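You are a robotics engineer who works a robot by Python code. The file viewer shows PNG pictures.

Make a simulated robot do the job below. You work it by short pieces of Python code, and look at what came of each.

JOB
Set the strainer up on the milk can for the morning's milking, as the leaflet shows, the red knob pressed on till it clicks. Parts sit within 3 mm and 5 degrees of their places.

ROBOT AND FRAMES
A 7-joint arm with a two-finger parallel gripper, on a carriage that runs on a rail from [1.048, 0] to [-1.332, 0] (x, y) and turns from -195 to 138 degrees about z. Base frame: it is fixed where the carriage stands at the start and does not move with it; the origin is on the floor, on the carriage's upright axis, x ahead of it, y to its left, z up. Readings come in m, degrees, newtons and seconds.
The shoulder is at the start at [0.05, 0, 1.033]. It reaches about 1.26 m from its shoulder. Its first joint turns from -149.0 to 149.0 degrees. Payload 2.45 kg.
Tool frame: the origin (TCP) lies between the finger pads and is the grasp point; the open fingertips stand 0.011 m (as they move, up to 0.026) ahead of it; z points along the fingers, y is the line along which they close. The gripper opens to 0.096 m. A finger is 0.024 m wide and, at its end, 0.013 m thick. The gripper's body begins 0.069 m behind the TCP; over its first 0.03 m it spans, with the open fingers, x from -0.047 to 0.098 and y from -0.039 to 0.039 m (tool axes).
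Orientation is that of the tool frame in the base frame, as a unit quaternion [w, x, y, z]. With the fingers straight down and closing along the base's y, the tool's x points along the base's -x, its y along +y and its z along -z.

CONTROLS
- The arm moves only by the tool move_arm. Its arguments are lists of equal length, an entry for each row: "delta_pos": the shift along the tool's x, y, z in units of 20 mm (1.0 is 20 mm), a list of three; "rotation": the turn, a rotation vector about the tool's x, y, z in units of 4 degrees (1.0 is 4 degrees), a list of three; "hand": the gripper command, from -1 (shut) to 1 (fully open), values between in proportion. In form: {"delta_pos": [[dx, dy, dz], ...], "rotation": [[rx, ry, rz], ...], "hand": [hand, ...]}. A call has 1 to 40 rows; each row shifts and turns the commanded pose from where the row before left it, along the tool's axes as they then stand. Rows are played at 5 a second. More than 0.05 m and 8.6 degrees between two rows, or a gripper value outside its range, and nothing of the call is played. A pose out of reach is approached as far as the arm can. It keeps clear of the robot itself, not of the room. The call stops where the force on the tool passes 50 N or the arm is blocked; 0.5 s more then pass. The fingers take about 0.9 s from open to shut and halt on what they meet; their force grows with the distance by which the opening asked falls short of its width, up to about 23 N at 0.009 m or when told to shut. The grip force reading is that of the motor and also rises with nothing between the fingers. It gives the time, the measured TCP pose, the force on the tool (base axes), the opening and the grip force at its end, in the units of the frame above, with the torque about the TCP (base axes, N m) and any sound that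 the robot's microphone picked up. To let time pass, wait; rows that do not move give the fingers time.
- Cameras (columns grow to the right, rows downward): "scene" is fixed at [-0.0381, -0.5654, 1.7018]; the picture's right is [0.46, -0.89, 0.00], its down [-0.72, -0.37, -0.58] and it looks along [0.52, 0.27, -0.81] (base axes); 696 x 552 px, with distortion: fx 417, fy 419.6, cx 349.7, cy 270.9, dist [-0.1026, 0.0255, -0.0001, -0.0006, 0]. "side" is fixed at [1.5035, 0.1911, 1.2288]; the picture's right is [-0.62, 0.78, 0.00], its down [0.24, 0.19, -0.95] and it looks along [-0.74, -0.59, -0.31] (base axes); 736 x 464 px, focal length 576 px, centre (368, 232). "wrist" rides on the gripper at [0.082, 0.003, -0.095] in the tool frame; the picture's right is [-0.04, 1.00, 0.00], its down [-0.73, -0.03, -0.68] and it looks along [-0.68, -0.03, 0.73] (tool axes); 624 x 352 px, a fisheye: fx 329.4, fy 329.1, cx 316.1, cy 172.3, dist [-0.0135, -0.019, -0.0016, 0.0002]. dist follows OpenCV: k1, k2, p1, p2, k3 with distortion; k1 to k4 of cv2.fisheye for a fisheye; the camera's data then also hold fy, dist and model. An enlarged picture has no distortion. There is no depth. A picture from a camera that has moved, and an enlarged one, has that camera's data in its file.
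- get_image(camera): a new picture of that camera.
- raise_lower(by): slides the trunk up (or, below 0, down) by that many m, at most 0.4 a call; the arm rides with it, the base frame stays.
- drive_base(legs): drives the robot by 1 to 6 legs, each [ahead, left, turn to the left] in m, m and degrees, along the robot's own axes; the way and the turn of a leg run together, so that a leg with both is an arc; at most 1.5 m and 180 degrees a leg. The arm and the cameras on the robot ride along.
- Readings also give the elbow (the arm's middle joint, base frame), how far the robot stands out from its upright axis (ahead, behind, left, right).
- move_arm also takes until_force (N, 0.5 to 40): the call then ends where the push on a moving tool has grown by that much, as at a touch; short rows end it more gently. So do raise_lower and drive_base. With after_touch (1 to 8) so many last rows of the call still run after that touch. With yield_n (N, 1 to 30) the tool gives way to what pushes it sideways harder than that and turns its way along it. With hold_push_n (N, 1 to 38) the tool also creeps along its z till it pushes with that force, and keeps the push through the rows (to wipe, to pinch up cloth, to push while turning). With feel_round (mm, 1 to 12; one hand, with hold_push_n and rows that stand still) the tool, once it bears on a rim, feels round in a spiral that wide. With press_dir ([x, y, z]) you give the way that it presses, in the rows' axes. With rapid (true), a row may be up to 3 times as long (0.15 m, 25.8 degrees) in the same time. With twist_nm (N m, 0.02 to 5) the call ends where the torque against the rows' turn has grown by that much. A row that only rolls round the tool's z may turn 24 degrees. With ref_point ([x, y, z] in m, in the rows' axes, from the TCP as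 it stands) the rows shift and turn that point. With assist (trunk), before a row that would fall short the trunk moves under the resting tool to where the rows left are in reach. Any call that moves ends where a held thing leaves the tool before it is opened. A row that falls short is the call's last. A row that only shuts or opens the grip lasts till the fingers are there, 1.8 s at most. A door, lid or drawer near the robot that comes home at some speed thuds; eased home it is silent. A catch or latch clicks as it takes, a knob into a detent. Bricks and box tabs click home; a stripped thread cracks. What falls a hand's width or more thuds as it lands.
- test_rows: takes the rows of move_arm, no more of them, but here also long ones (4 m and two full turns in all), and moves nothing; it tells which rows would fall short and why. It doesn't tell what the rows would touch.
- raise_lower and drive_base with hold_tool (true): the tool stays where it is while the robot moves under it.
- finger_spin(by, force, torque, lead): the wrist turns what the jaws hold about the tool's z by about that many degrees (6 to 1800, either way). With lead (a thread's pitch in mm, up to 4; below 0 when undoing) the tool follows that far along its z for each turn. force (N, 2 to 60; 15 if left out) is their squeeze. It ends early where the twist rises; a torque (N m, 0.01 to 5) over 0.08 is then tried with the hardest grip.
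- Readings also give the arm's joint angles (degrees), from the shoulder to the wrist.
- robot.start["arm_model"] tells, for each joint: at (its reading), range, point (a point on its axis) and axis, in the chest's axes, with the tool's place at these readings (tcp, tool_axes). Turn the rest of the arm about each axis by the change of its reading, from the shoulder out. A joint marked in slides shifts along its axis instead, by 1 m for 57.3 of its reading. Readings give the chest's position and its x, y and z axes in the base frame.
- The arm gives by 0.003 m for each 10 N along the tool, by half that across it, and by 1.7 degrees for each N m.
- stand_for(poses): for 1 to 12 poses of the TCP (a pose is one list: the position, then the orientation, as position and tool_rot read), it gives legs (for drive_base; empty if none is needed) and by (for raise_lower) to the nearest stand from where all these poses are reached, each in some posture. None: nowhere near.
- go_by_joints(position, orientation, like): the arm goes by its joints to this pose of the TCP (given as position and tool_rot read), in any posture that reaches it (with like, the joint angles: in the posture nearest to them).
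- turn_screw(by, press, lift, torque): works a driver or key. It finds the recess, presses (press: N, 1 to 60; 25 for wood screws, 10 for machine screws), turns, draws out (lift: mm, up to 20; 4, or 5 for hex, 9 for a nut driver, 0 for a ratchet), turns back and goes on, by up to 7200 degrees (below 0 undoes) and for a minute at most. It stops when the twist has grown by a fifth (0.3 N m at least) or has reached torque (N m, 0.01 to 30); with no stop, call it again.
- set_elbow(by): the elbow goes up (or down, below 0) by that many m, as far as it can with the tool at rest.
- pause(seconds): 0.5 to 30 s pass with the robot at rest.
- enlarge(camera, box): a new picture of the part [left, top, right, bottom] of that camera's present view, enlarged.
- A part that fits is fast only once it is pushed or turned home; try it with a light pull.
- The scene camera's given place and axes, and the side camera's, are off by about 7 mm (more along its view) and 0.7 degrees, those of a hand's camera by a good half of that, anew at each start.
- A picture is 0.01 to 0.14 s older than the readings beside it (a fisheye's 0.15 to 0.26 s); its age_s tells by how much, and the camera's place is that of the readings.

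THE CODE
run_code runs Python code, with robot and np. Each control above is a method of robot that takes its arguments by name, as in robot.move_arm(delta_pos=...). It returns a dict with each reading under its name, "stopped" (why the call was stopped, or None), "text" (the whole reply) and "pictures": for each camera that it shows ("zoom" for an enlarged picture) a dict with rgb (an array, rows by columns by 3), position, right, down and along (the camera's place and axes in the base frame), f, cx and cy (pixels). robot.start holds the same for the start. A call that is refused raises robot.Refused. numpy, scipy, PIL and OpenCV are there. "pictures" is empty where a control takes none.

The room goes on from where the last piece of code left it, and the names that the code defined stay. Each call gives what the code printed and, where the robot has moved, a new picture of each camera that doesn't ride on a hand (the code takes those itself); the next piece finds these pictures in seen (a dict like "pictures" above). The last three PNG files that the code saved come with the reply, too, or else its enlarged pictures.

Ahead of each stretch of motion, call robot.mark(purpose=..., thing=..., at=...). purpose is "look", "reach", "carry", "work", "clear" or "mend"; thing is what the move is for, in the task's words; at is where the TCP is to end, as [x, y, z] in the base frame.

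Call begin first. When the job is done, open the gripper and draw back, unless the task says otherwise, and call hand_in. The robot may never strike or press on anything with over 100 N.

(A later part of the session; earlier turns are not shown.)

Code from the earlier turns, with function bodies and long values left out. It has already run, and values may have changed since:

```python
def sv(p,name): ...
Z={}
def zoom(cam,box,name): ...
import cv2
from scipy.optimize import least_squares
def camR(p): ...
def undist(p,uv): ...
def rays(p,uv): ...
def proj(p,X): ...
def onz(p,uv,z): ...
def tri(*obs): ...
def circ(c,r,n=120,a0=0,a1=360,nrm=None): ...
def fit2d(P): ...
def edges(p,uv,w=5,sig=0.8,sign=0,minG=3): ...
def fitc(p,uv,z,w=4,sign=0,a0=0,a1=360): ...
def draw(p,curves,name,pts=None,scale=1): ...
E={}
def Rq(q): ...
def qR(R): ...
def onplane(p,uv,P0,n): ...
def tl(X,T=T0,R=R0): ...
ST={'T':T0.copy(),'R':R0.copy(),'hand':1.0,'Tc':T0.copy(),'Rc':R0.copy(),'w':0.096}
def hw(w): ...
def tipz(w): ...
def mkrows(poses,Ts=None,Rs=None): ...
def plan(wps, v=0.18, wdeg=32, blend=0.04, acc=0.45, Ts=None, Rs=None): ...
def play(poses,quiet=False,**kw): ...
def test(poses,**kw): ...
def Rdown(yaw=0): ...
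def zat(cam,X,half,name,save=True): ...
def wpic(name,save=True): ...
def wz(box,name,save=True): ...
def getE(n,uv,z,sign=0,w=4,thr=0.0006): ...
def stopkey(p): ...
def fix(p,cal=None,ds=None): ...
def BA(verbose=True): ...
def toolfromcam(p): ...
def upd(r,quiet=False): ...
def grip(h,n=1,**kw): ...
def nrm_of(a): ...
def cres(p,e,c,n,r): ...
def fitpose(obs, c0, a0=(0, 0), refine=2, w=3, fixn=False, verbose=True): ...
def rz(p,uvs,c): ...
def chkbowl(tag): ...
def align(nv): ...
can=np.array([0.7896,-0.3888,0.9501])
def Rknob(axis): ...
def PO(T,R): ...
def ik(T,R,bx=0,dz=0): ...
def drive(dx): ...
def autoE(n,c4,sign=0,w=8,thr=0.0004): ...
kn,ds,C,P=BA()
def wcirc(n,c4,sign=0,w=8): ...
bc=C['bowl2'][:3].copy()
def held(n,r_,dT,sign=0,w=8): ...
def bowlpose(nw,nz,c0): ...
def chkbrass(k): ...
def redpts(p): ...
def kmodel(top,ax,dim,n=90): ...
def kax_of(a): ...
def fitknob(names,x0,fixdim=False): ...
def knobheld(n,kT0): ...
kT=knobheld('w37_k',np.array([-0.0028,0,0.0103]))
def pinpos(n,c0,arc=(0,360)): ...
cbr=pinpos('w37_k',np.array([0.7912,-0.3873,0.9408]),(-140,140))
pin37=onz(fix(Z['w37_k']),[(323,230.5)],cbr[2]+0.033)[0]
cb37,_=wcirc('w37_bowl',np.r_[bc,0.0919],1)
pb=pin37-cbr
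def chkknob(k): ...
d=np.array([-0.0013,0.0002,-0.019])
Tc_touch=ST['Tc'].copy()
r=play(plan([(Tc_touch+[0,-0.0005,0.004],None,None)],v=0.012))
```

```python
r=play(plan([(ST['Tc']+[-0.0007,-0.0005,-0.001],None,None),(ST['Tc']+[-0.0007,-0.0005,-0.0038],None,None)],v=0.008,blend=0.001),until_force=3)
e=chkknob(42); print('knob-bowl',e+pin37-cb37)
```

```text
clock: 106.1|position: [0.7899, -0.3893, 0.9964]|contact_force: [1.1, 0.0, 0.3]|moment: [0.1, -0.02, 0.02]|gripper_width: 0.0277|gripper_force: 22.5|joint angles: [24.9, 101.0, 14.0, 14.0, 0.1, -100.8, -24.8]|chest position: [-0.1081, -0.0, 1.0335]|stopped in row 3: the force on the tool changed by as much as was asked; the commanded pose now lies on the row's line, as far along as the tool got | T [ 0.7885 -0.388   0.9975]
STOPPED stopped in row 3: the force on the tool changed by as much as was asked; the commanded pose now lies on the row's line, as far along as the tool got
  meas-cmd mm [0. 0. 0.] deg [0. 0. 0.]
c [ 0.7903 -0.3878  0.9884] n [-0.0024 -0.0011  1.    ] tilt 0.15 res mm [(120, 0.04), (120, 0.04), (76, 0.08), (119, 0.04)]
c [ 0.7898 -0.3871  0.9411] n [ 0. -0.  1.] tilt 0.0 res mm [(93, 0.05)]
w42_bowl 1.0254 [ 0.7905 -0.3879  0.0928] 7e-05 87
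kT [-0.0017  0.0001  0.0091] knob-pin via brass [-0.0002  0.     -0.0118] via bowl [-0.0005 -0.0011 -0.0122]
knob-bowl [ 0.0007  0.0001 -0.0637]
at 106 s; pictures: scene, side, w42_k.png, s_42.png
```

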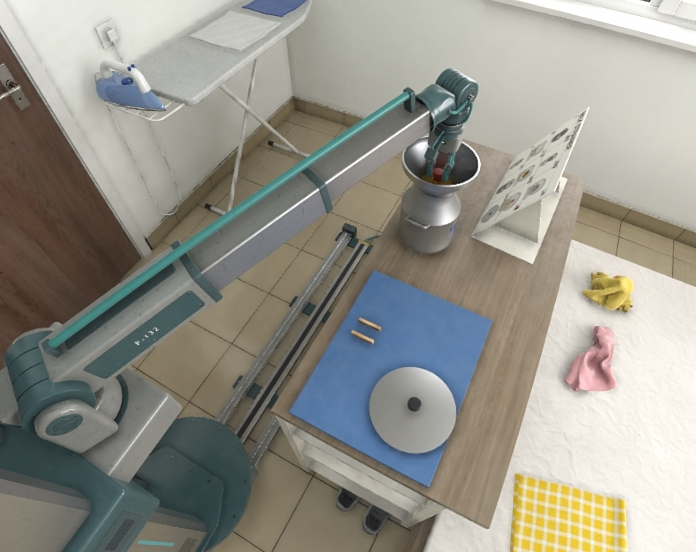

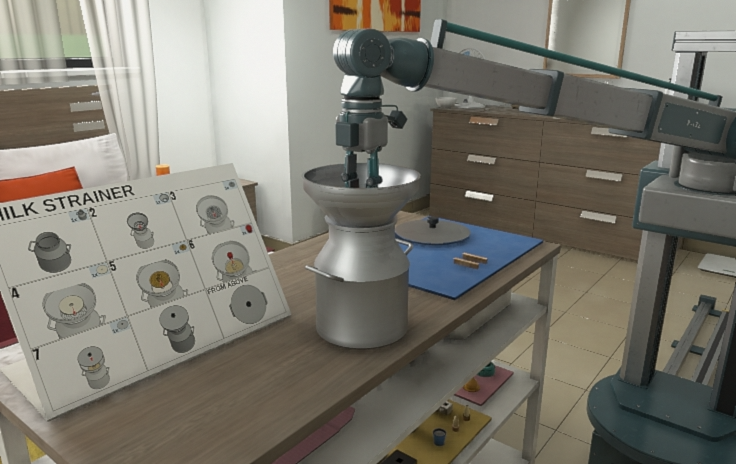

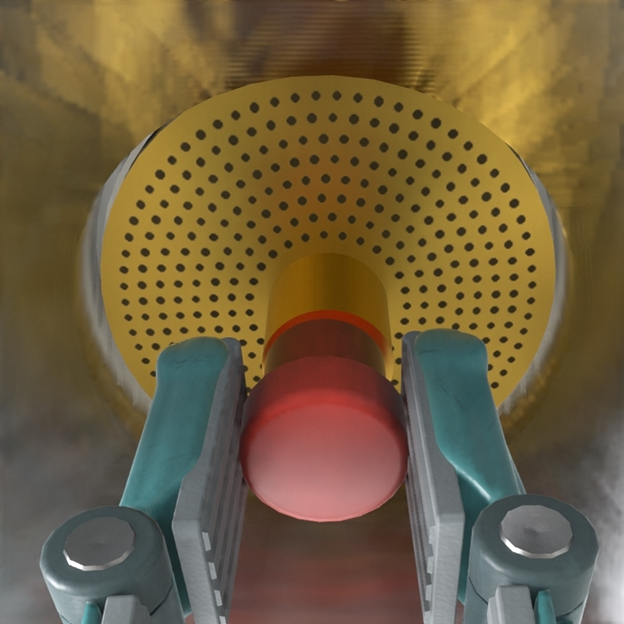

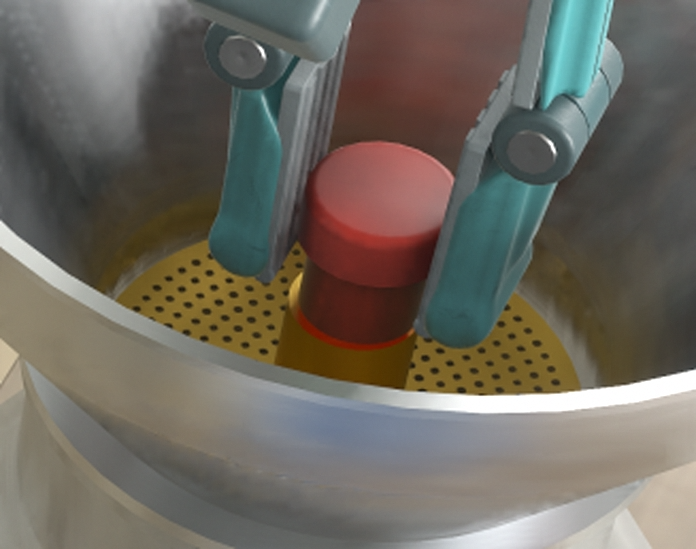

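```python
robot.mark(purpose='clear',thing='red knob',at=[0.7885,-0.388,1.075])
r=grip(hw(0.05))
r=play(plan([(ST['Tc']+[0,0,0.06],Rdown(),hw(0.055))],v=0.14))
wz([200,0,420,190],'w43_k'); wz([20,0,610,352],'w43_bowl',False); zat('scene',bc+[0,0,-0.03],0.11,'s_43',False)
cb43,_=wcirc('w43_bowl',np.r_[bc,0.0919],1)
c43,n43,_=fitpose([('w43_k',None,0.045,0,0,30,330)],cb43+[0,0.0007,-0.0845],w=6,refine=3); print('brass-bowl',c43-cb43)
k43,_,_=fitpose([('w43_k',None,0.0135,-0.0006,0,-80,80),('w43_k',None,0.011,-0.026,0,130,230)],cb43+[0.0007,0,-0.0377],w=5,refine=3,fixn=True); print('knob-bowl',k43-cb43)
assert abs(c43[2]-cb43[2]+0.0845)<0.002
lt=P['lidtop'].copy()
robot.mark(purpose='reach',thing='lid',at=[lt[0],lt[1],0.809])
pl=plan([([0.7885,-0.388,1.095],Rdown(),None),([0.65,-0.435,1.095],None,None),([lt[0],lt[1],0.90],None,None),([lt[0],lt[1],0.843],None,None)],v=0.2); test(pl)
r=play(pl)
wz([20,0,610,352],'w44_lid'); wz([200,20,420,200],'w44_lk',False); zat('side',lt+[0,0,-0.01],0.07,'d_44'); zat('scene',lt+[0,0,-0.02],0.11,'s_44',False)
```

```text
clock: 107.8|position: [0.7879, -0.3895, 0.9979]|contact_force: [0.6, 0.3, 0.0]|mean force: [0.06, 0.09, -0.15]|moment: [-0.03, 0.01, 0.03]|gripper_width: 0.05|gripper_force: 0.0|joint angles: [24.8, 101.0, 14.0, 14.0, 0.1, -100.8, -24.8]|chest position: [-0.1081, -0.0, 1.0336] | T [ 0.7896 -0.3885  0.9982]
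  meas-cmd mm [ 1.0266 -0.4977  0.7232] deg [ 0.0162 -0.0165 -0.0169]
clock: 109.1|position: [0.7885, -0.3878, 1.0562]|contact_force: [-0.4, -0.2, -0.5]|moment: [-0.01, -0.03, 0.05]|gripper_width: 0.0541|gripper_force: 0.1|joint angles: [24.8, 104.5, 14.3, 14.3, 0.1, -104.3, -24.8]|chest position: [-0.1081, -0.0, 1.0336] | T [ 0.7876 -0.3876  1.0581]
  meas-cmd mm [-0.9319  0.3676  0.6502] deg [-0.008  -0.2389  0.0858]
w43_bowl 1.0254 [ 0.7921 -0.3891  0.0943] 1e-05 96
c [ 0.7901 -0.3881  0.9438] n [ 0.0047 -0.0021  1.    ] tilt 0.3 res mm [(114, 0.06)]
brass-bowl [ 0.0003  0.0009 -0.0847]
c [ 0.7905 -0.3887  0.9912] n [-0. -0.  1.] tilt 0.0 res mm [(117, 0.06), (120, 0.0)]
knob-bowl [ 0.0006  0.0003 -0.0374]
20 rows: every row is in reach
clock: 113.6|position: [0.2878, -0.5591, 0.8435]|contact_force: [-0.7, 0.0, -0.6]|moment: [0.01, -0.04, 0.01]|gripper_width: 0.0541|gripper_force: 0.1|joint angles: [58.5, 92.4, 5.7, 5.7, -0.1, -92.3, -58.5]|chest position: [-0.1081, -0.0, 1.0336] | T [ 0.2864 -0.5586  0.8429]
  meas-cmd mm [ 0.165  -0.0055 -0.0694] deg [-0.1214  0.1912  0.0858]
at 114 s; pictures: scene, side, w43_k.png, w44_lid.png, d_44.png
```

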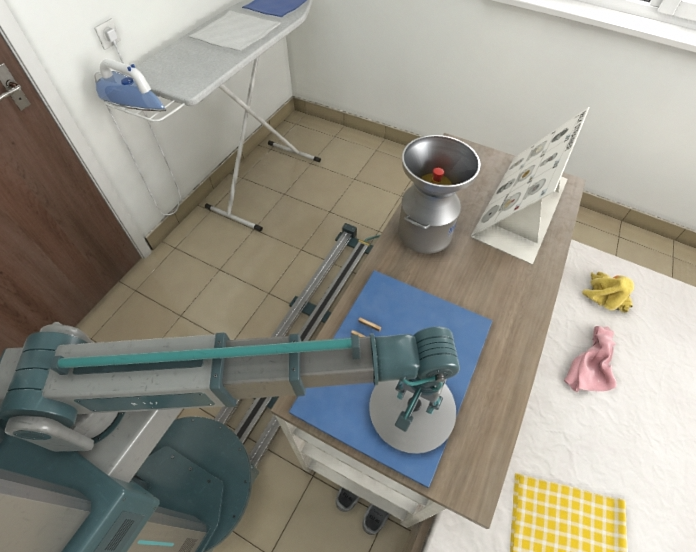

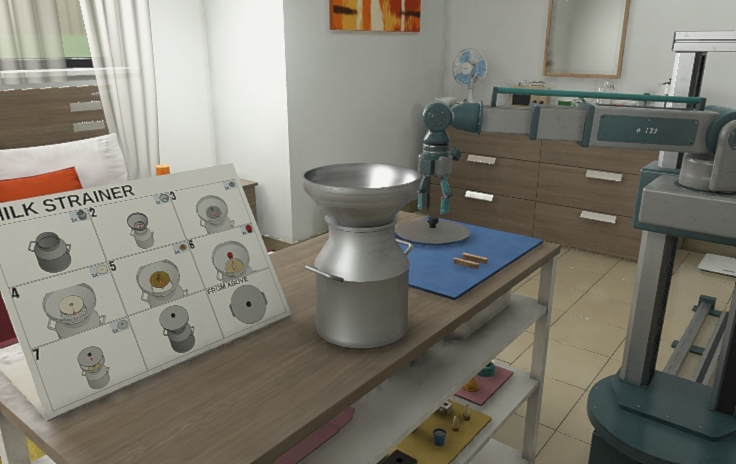

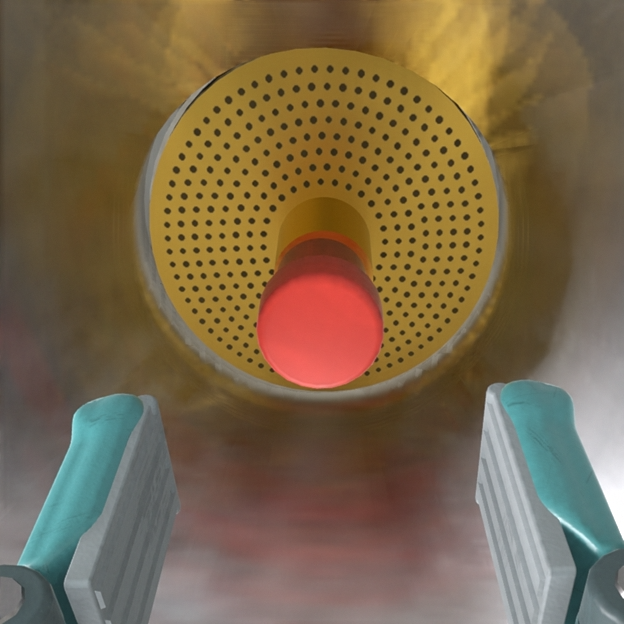

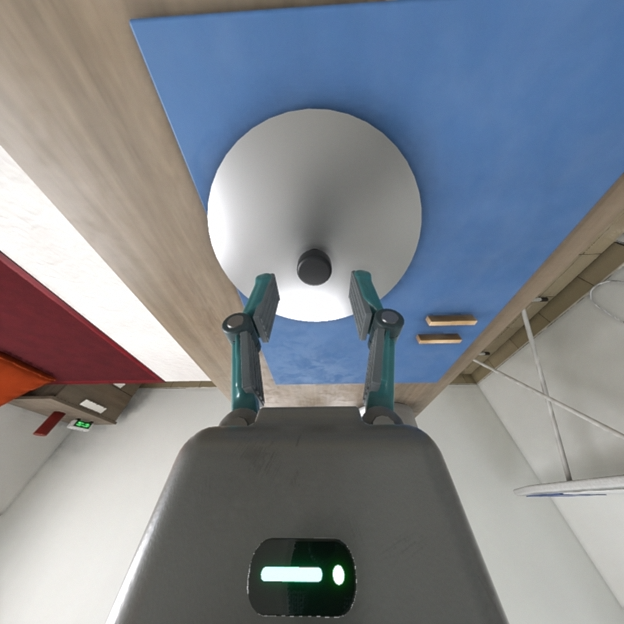

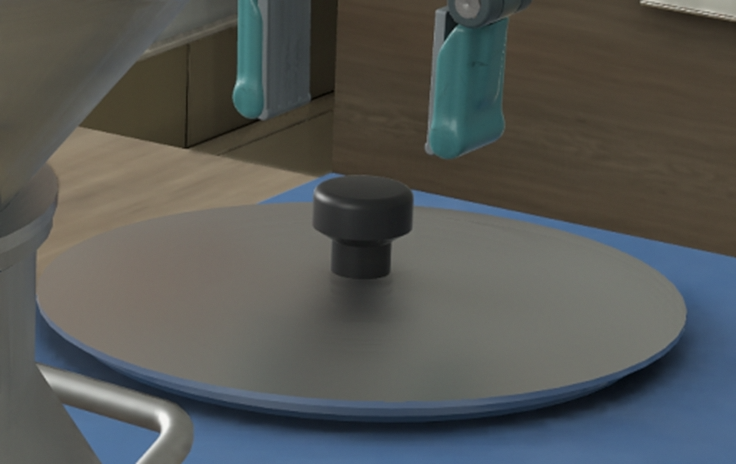

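```python
ps,pd=fix(Z['s_lid']),fix(Z['d_44']); ed=np.array([(37,295),(75,343),(200,386),(400,403),(550,387),(650,353),(686,312),(650,266),(550,227),(200,211),(100,236)],float)
up=np.array([0,0,1.])
s=least_squares(lambda x:np.r_[cres(ps,E['lid'][1][::8],x[:3],up,x[3]),cres(pd,ed,x[:3],up,x[3])],[0.286,-0.5586,0.767,0.097],loss='soft_l1',f_scale=0.0003); L4=s.x; print('lid',L4,np.abs(s.fun).max())
cl,ne=wcirc('w44_lid',L4); print(cl,ne,cl-ST['T']); hk=lt[2]-L4[2]
d=cl+[0,0,hk+0.009]-ST['T']; print(d); assert np.linalg.norm(d[:2])<0.005 and -0.04<d[2]<-0.028
r=play(plan([(ST['Tc']+d*[1,1,0.3],None,None),(ST['Tc']+d,None,hw(0.048))],v=0.05,blend=0.005))
wz([20,0,610,352],'w45_lid',False); cl,ne=wcirc('w45_lid',np.r_[cl,L4[3]]); print(cl,ne,cl-ST['T'])
if ne>50 and np.linalg.norm((cl-ST['T'])[:2])<0.0025:
    r=play([(ST['Tc'],ST['Rc'],hw(0.036)),(ST['Tc'],ST['Rc'],-1)])
wz([20,0,610,352],'w46_lid'); zat('side',lt+[0,0,-0.01],0.07,'d_46')
cl,nl,_=fitpose([('w46_lid',None,L4[3],0,0)],cl,w=5,refine=3); lT=ST['R'].T@(cl-ST['T']); lN=ST['R'].T@nl; print(lT,lN)
```

```text
lid [ 0.2867 -0.5585  0.7669  0.0972] 0.0013799024231782287
w44_lid 0.7669 [ 0.2872 -0.558   0.0967] 1e-05 97
[ 0.2876 -0.5581  0.766 ] 97 [ 0.0013  0.0005 -0.077 ]
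[ 0.0013  0.0005 -0.0345]
clock: 115.1|position: [0.2889, -0.5583, 0.8095]|contact_force: [0.3, -0.5, -0.7]|moment: [0.01, 0.02, 0.0]|gripper_width: 0.0495|gripper_force: 0.0|joint angles: [58.3, 89.4, 5.7, 5.7, -0.2, -89.2, -58.3]|chest position: [-0.1081, -0.0, 1.0336] | T [ 0.2881 -0.5593  0.809 ]
  meas-cmd mm [ 0.5982 -1.1992  0.5141] deg [-0.1677  0.1372  0.0818]
w45_lid 0.766 [ 0.2878 -0.5585  0.0978] 1e-05 94
[ 0.2872 -0.5585  0.7667] 94 [-0.0008  0.0008 -0.0423]
clock: 116.3|position: [0.2888, -0.5584, 0.8095]|contact_force: [0.5, 0.7, -0.4]|mean force: [-0.24, -0.03, -0.06]|moment: [-0.03, -0.06, -0.02]|gripper_width: 0.0297|gripper_force: 22.4|joint angles: [58.3, 89.4, 5.7, 5.7, -0.2, -89.3, -58.3]|chest position: [-0.1081, -0.0, 1.0336] | T [ 0.288  -0.5593  0.8089]
  meas-cmd mm [ 0.499  -1.261   0.4137] deg [-0.1461  0.1368  0.0835]
c [ 0.287  -0.5593  0.7674] n [-0.002  -0.0018  1.    ] tilt 0.15 res mm [(112, 0.02)]
[0.0009 0.0001 0.0415] [ 0.0044 -0.0043 -1.    ]
at 116 s; pictures: scene, side, w46_lid.png, d_46.png
```

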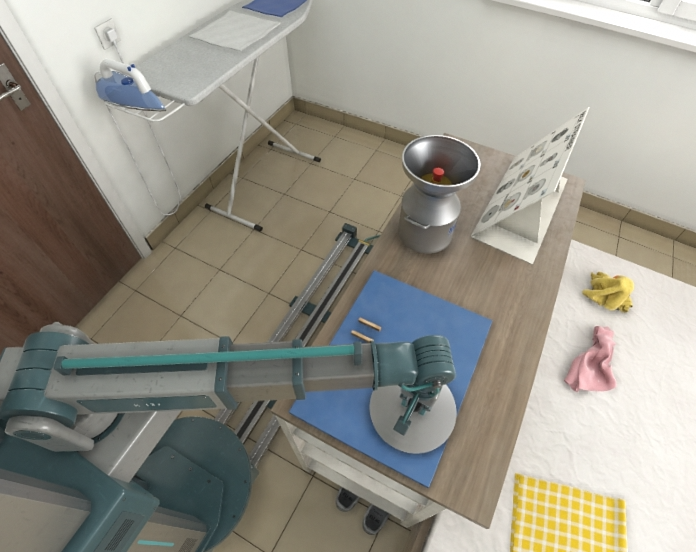

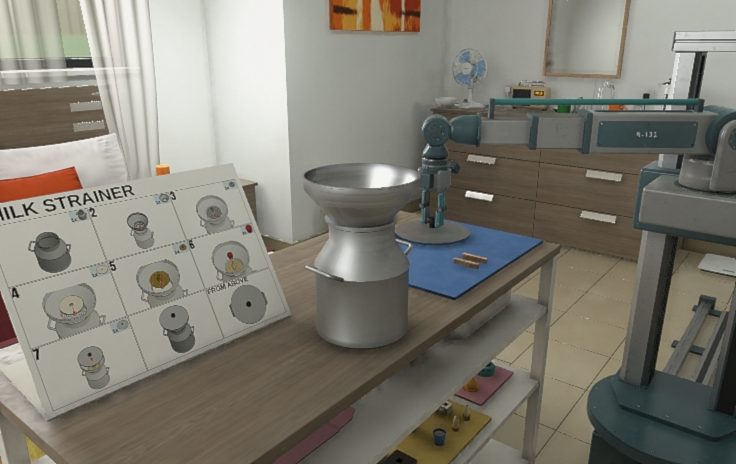

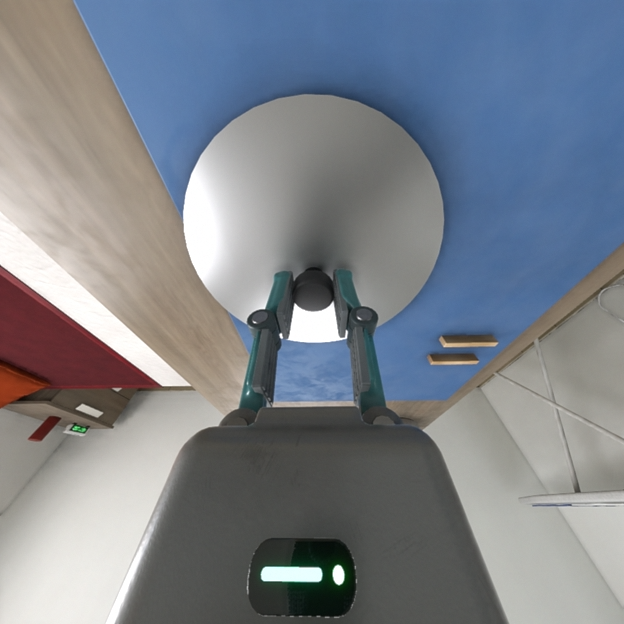

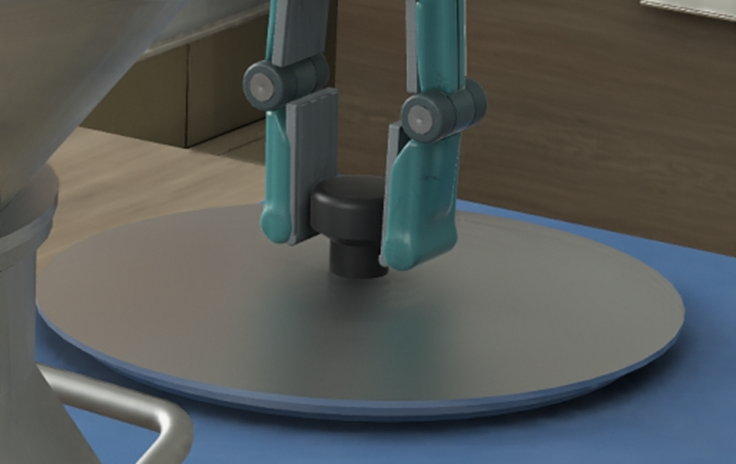

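```python
Tl=np.array([0.7899+0.0009,-0.3887,1.0255+0.0025+0.0417])
robot.mark(purpose='carry',thing='lid',at=Tl.tolist())
pl=plan([(ST['Tc']+[0,0,0.07],None,None),([0.52,-0.48,1.12],None,None),([Tl[0],Tl[1],1.12],None,None),(Tl+[0,0,0.02],None,None)],v=0.18,acc=0.3,blend=0.045); test(pl)
r=play(pl)
def chklid(k):
    wz([20,0,610,352],f'w{k}_lid'); zat('scene',bc+[0,0,0.0],0.11,f's_{k}'); zat('side',bc+[0,0,0.0],0.07,f'd_{k}')
    ng=ST['R']@lN
    cl,nl,_=fitpose([(f'w{k}_lid',None,L4[3],0,0)],ST['T']+ST['R']@lT,(-ng[1],ng[0]),w=3,refine=2); print('in tool',ST['R'].T@(cl-ST['T']))
    c2,n2,_=fitpose([(f's_{k}',None,L4[3],0,0),(f'd_{k}',None,L4[3],0,0)],cl,(-nl[1],nl[0]),w=5,refine=3)
    print('lid-bowl wrist',cl-[0.7899,-0.3887,1.0255],'fixed',c2-bc); return cl,c2,n2
cl,c2,n2=chklid(47)
```

```text
24 rows: every row is in reach
clock: 121.6|position: [0.7897, -0.3886, 1.0874]|contact_force: [1.3, 0.5, -0.7]|moment: [0.03, -0.01, -0.03]|gripper_width: 0.0297|gripper_force: 23.2|joint angles: [24.7, 106.3, 14.7, 14.7, -0.2, -106.2, -24.8]|chest position: [-0.108, -0.0, 1.0336] | T [ 0.7907 -0.3882  1.0885]
  meas-cmd mm [-0.1272  0.4936 -1.2207] deg [-0.1685  0.0196  0.1202]
c [ 0.7897 -0.3882  1.0469] n [-0.0074 -0.0013  1.    ] tilt 0.43 res mm [(111, 0.07)]
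in tool [0.001  0.0002 0.0416]
c [ 0.789  -0.3893  1.0474] n [-0.0014 -0.0007  1.    ] tilt 0.09 res mm [(84, 0.09), (97, 0.07)]
lid-bowl wrist [-0.0002  0.0005  0.0214] fixed [-0.0014  0.0002  0.022 ]
at 122 s; pictures: scene, side, w47_lid.png, s_47.png, d_47.png
```

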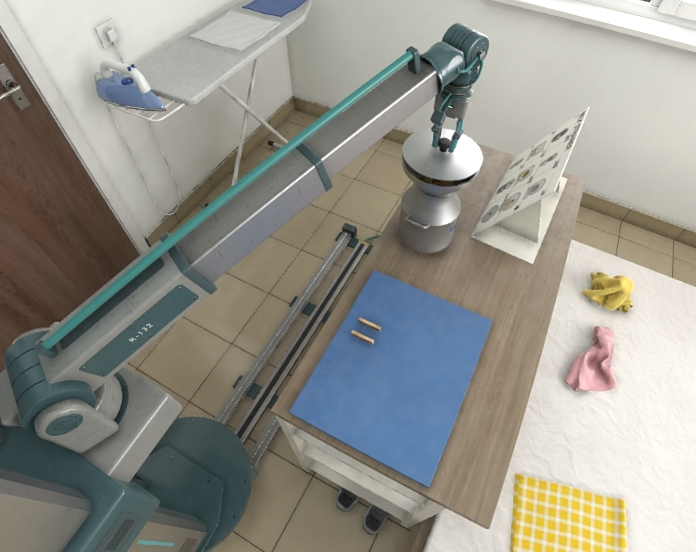

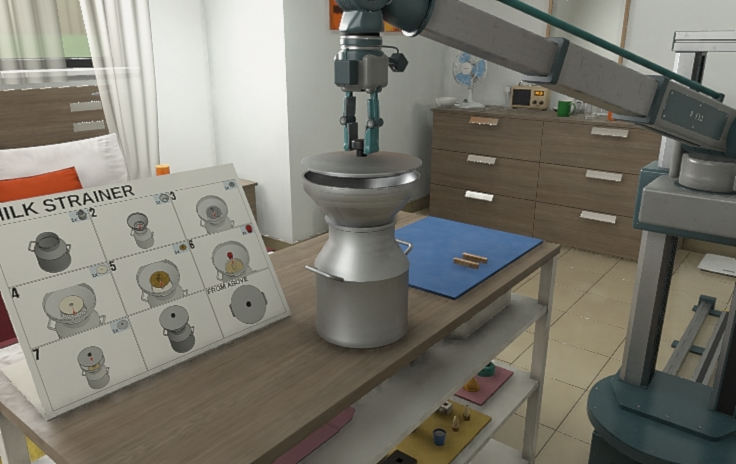

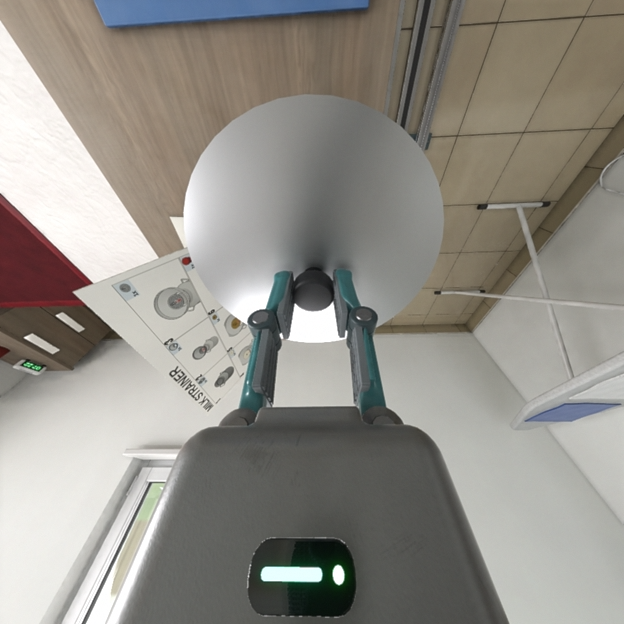

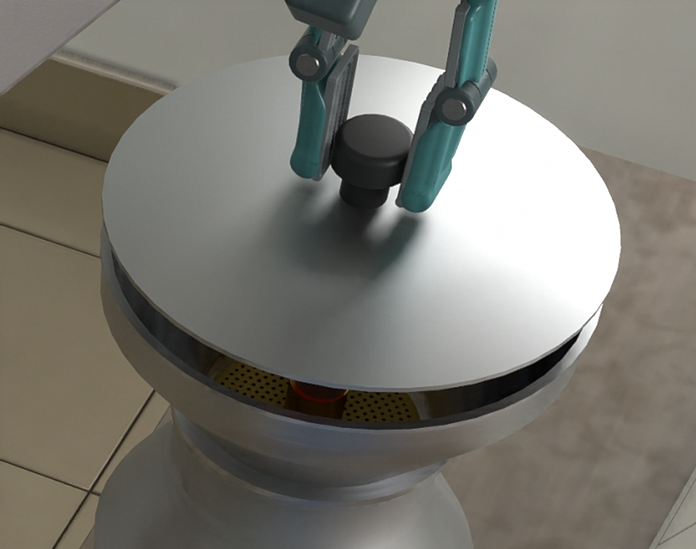

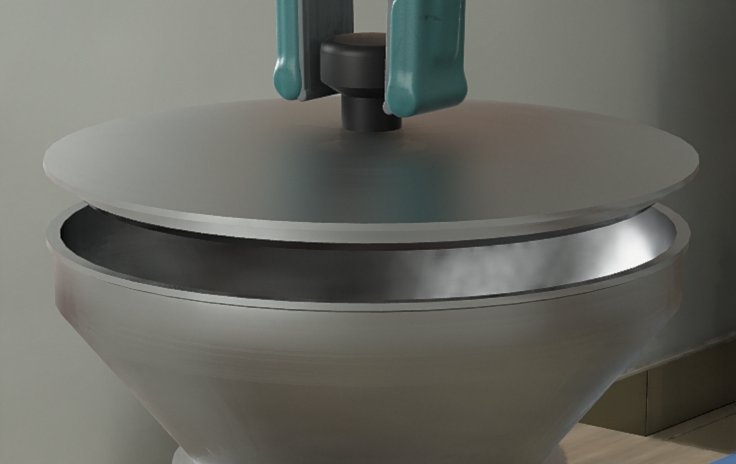

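```python
d=np.array([0.0008,0.0001,-0.023])
r=play(plan([(ST['Tc']+d*[1,1,0.25],None,None),(ST['Tc']+d,None,None)],v=0.015,blend=0.002),until_force=2.5)
cl,c2,n2=chklid(48)
```

```text
clock: 124.1|position: [0.7917, -0.3879, 1.0698]|contact_force: [0.6, -0.6, 0.7]|moment: [0.01, -0.01, -0.01]|gripper_width: 0.0297|gripper_force: 23.3|joint angles: [24.7, 105.1, 14.5, 14.5, -0.3, -105.1, -24.7]|chest position: [-0.1081, -0.0, 1.0335]|stopped in row 8: the force on the tool changed by as much as was asked; the commanded pose now lies on the row's line, as far along as the tool got | T [ 0.7919 -0.3873  1.0688]
STOPPED stopped in row 8: the force on the tool changed by as much as was asked; the commanded pose now lies on the row's line, as far along as the tool got
  meas-cmd mm [0. 0. 0.] deg [0. 0. 0.]
c [ 0.7909 -0.3873  1.0273] n [-0.0026 -0.0015  1.    ] tilt 0.17 res mm [(112, 0.08)]
in tool [0.0009 0.0002 0.0416]
c [ 0.7908 -0.3887  1.0274] n [-0.0005 -0.0004  1.    ] tilt 0.04 res mm [(112, 0.09), (100, 0.07)]
lid-bowl wrist [0.001  0.0014 0.0018] fixed [0.0004 0.0008 0.002 ]
at 124 s; pictures: scene, side, w48_lid.png, s_48.png, d_48.png
```

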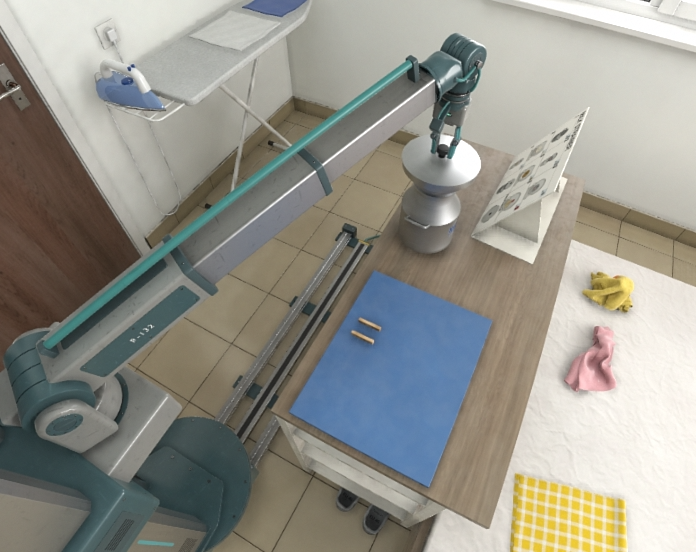

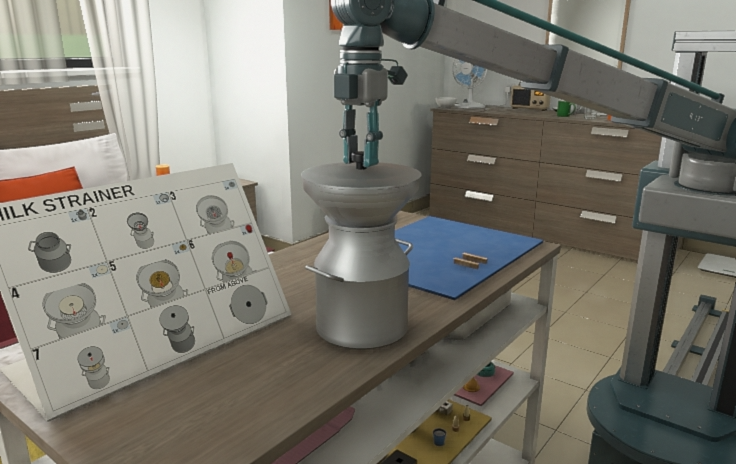

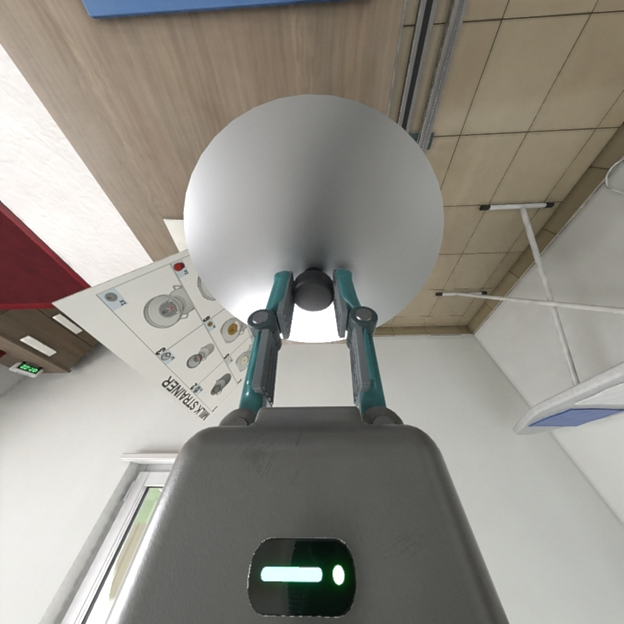

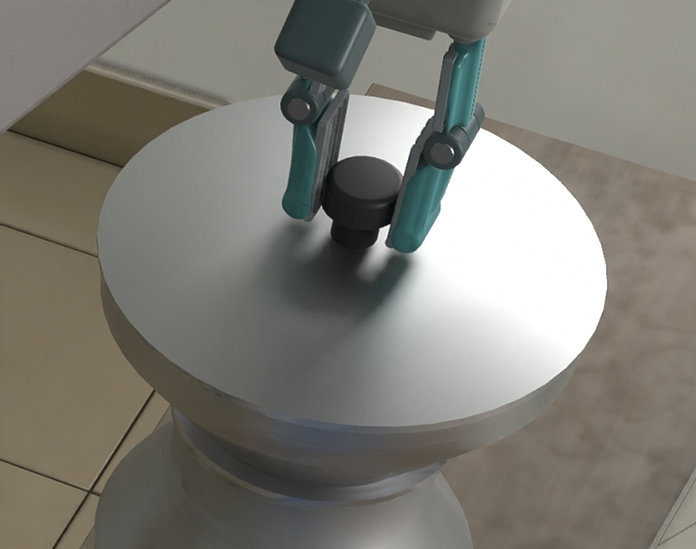

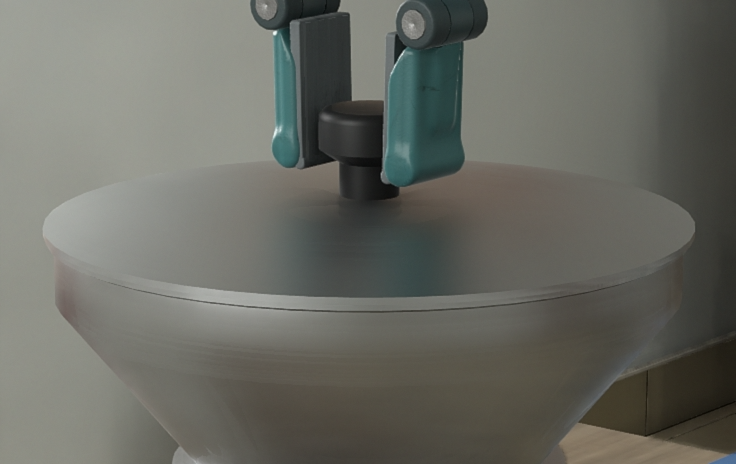

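```python
end=[0.70,-0.20,1.16]
robot.mark(purpose='clear',thing='lid',at=end)
r=grip(hw(0.056))
pl=plan([(ST['Tc']+[0,0,0.065],Rdown(),hw(0.075)),(end,None,1)],v=0.16,blend=0.025); test(pl)
r=play(pl)
zat('scene',can+[0,0,0.0],0.19,'s_49'); zat('side',can+[0,0,0.04],0.095,'d_49'); zat('scene',bc,0.11,'s_49b',False); zat('side',can+[0,0,-0.04],0.19,'d_49c')
c2,n2,_=fitpose([('s_49b',None,L4[3],0,0),('d_49',None,L4[3],0,0)],c2,w=3,refine=2); print('lid-bowl',c2-bc,'lid-can',c2-C['cano'][:3])
# can and bowl unmoved? compare with earlier pictures
q=zoom('side',[290,195,440,355],'d_can_end'); a_=cv2.cvtColor(Z['d_can']['rgb'],cv2.COLOR_RGB2GRAY)[180:460,180:490].astype(np.float32); b_=cv2.cvtColor(q['rgb'],cv2.COLOR_RGB2GRAY)[180:460,180:490].astype(np.float32)
print('can shift px',cv2.findTransformECC(a_,b_,np.eye(2,3,dtype=np.float32),cv2.MOTION_TRANSLATION)[1][:,2])
q=zat('side',can+[0,0,0.03],0.085,'d_50',False); a_=cv2.cvtColor(Z['d_b10']['rgb'],cv2.COLOR_RGB2GRAY)[195:400,100:330].astype(np.float32); b_=cv2.cvtColor(q['rgb'],cv2.COLOR_RGB2GRAY)[195:400,100:330].astype(np.float32)
print('bowl shift px',cv2.findTransformECC(a_,b_,np.eye(2,3,dtype=np.float32),cv2.MOTION_TRANSLATION)[1][:,2])
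```

```text
clock: 124.9|position: [0.7916, -0.3879, 1.0698]|contact_force: [-0.5, 0.7, 0.5]|mean force: [0.11, 0.02, 0.03]|moment: [0.01, 0.01, -0.02]|gripper_width: 0.0556|gripper_force: 0.1|joint angles: [24.7, 105.1, 14.5, 14.5, -0.2, -105.1, -24.7]|chest position: [-0.1081, -0.0, 1.0336] | T [ 0.7919 -0.3872  1.0687]
  meas-cmd mm [-0.0058  0.0264 -0.1057] deg [0.01   0.0037 0.0068]
11 rows: every row is in reach
clock: 127.7|position: [0.6995, -0.2011, 1.1589]|contact_force: [0.4, -0.2, -0.1]|moment: [-0.01, 0.01, 0.01]|gripper_width: 0.0955|gripper_force: 0.0|joint angles: [15.1, 113.7, 11.3, 11.3, 0.1, -113.5, -14.7]|chest position: [-0.1081, -0.0, 1.0336] | T [ 0.6998 -0.2012  1.1592]
  meas-cmd mm [-0.1938 -1.1938 -0.8024] deg [ 0.0811 -0.0703 -0.2278]
c [ 0.7907 -0.3887  1.0274] n [-0.0006 -0.0004  1.    ] tilt 0.04 res mm [(120, 0.09), (106, 0.09)]
lid-bowl [0.0003 0.0007 0.002 ] lid-can [ 0.0009 -0.0004  0.0772]
can shift px [ 0.0083 -0.0213]
bowl shift px [-0.0363 -0.0241]
at 128 s; pictures: scene, side, d_49.png, d_49c.png, d_can_end.png
```

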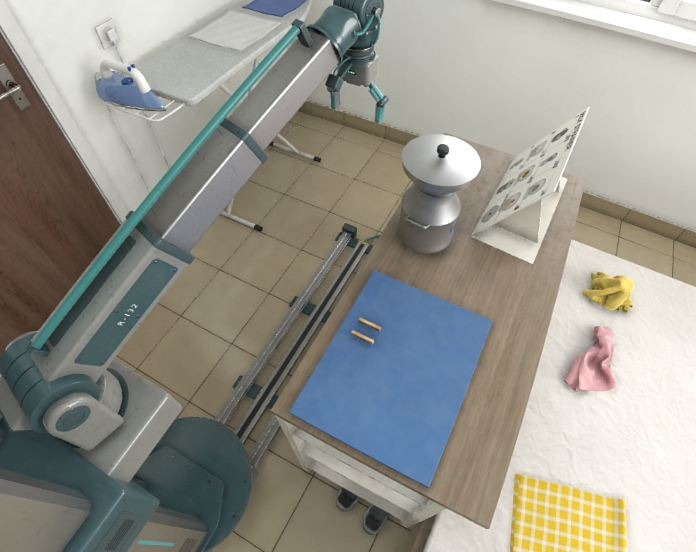

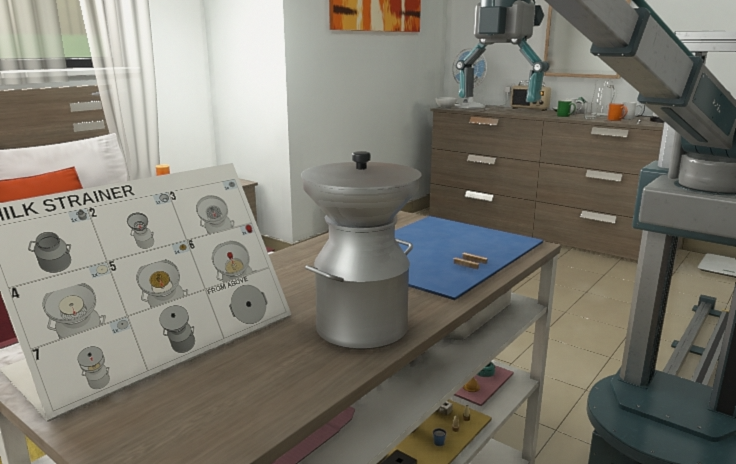

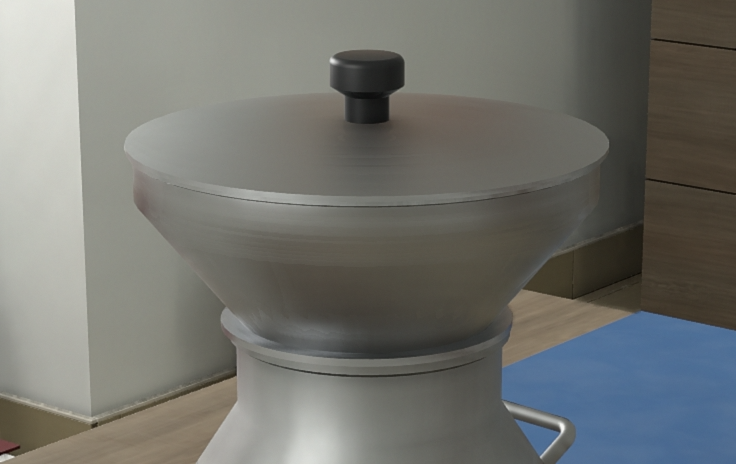

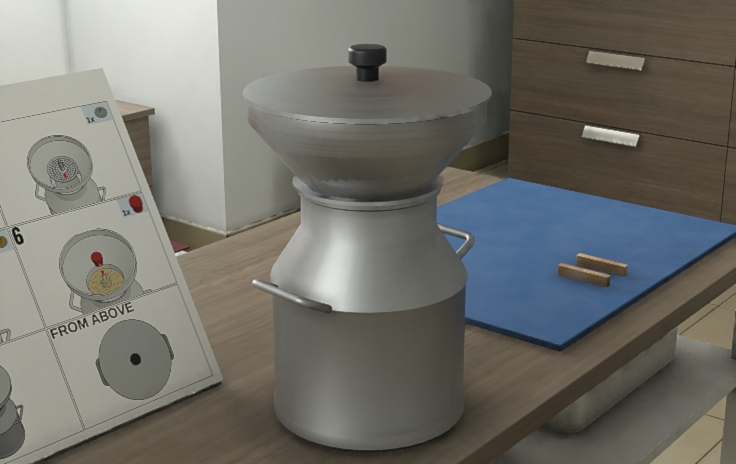

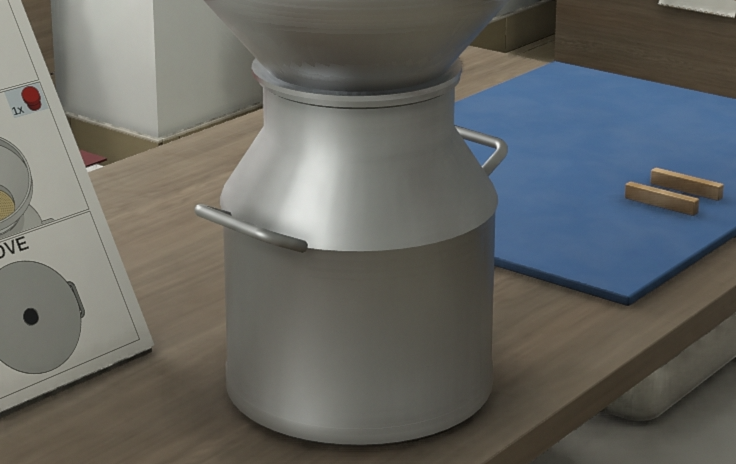

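Request:
hand_in()

```text
Handed in.
```

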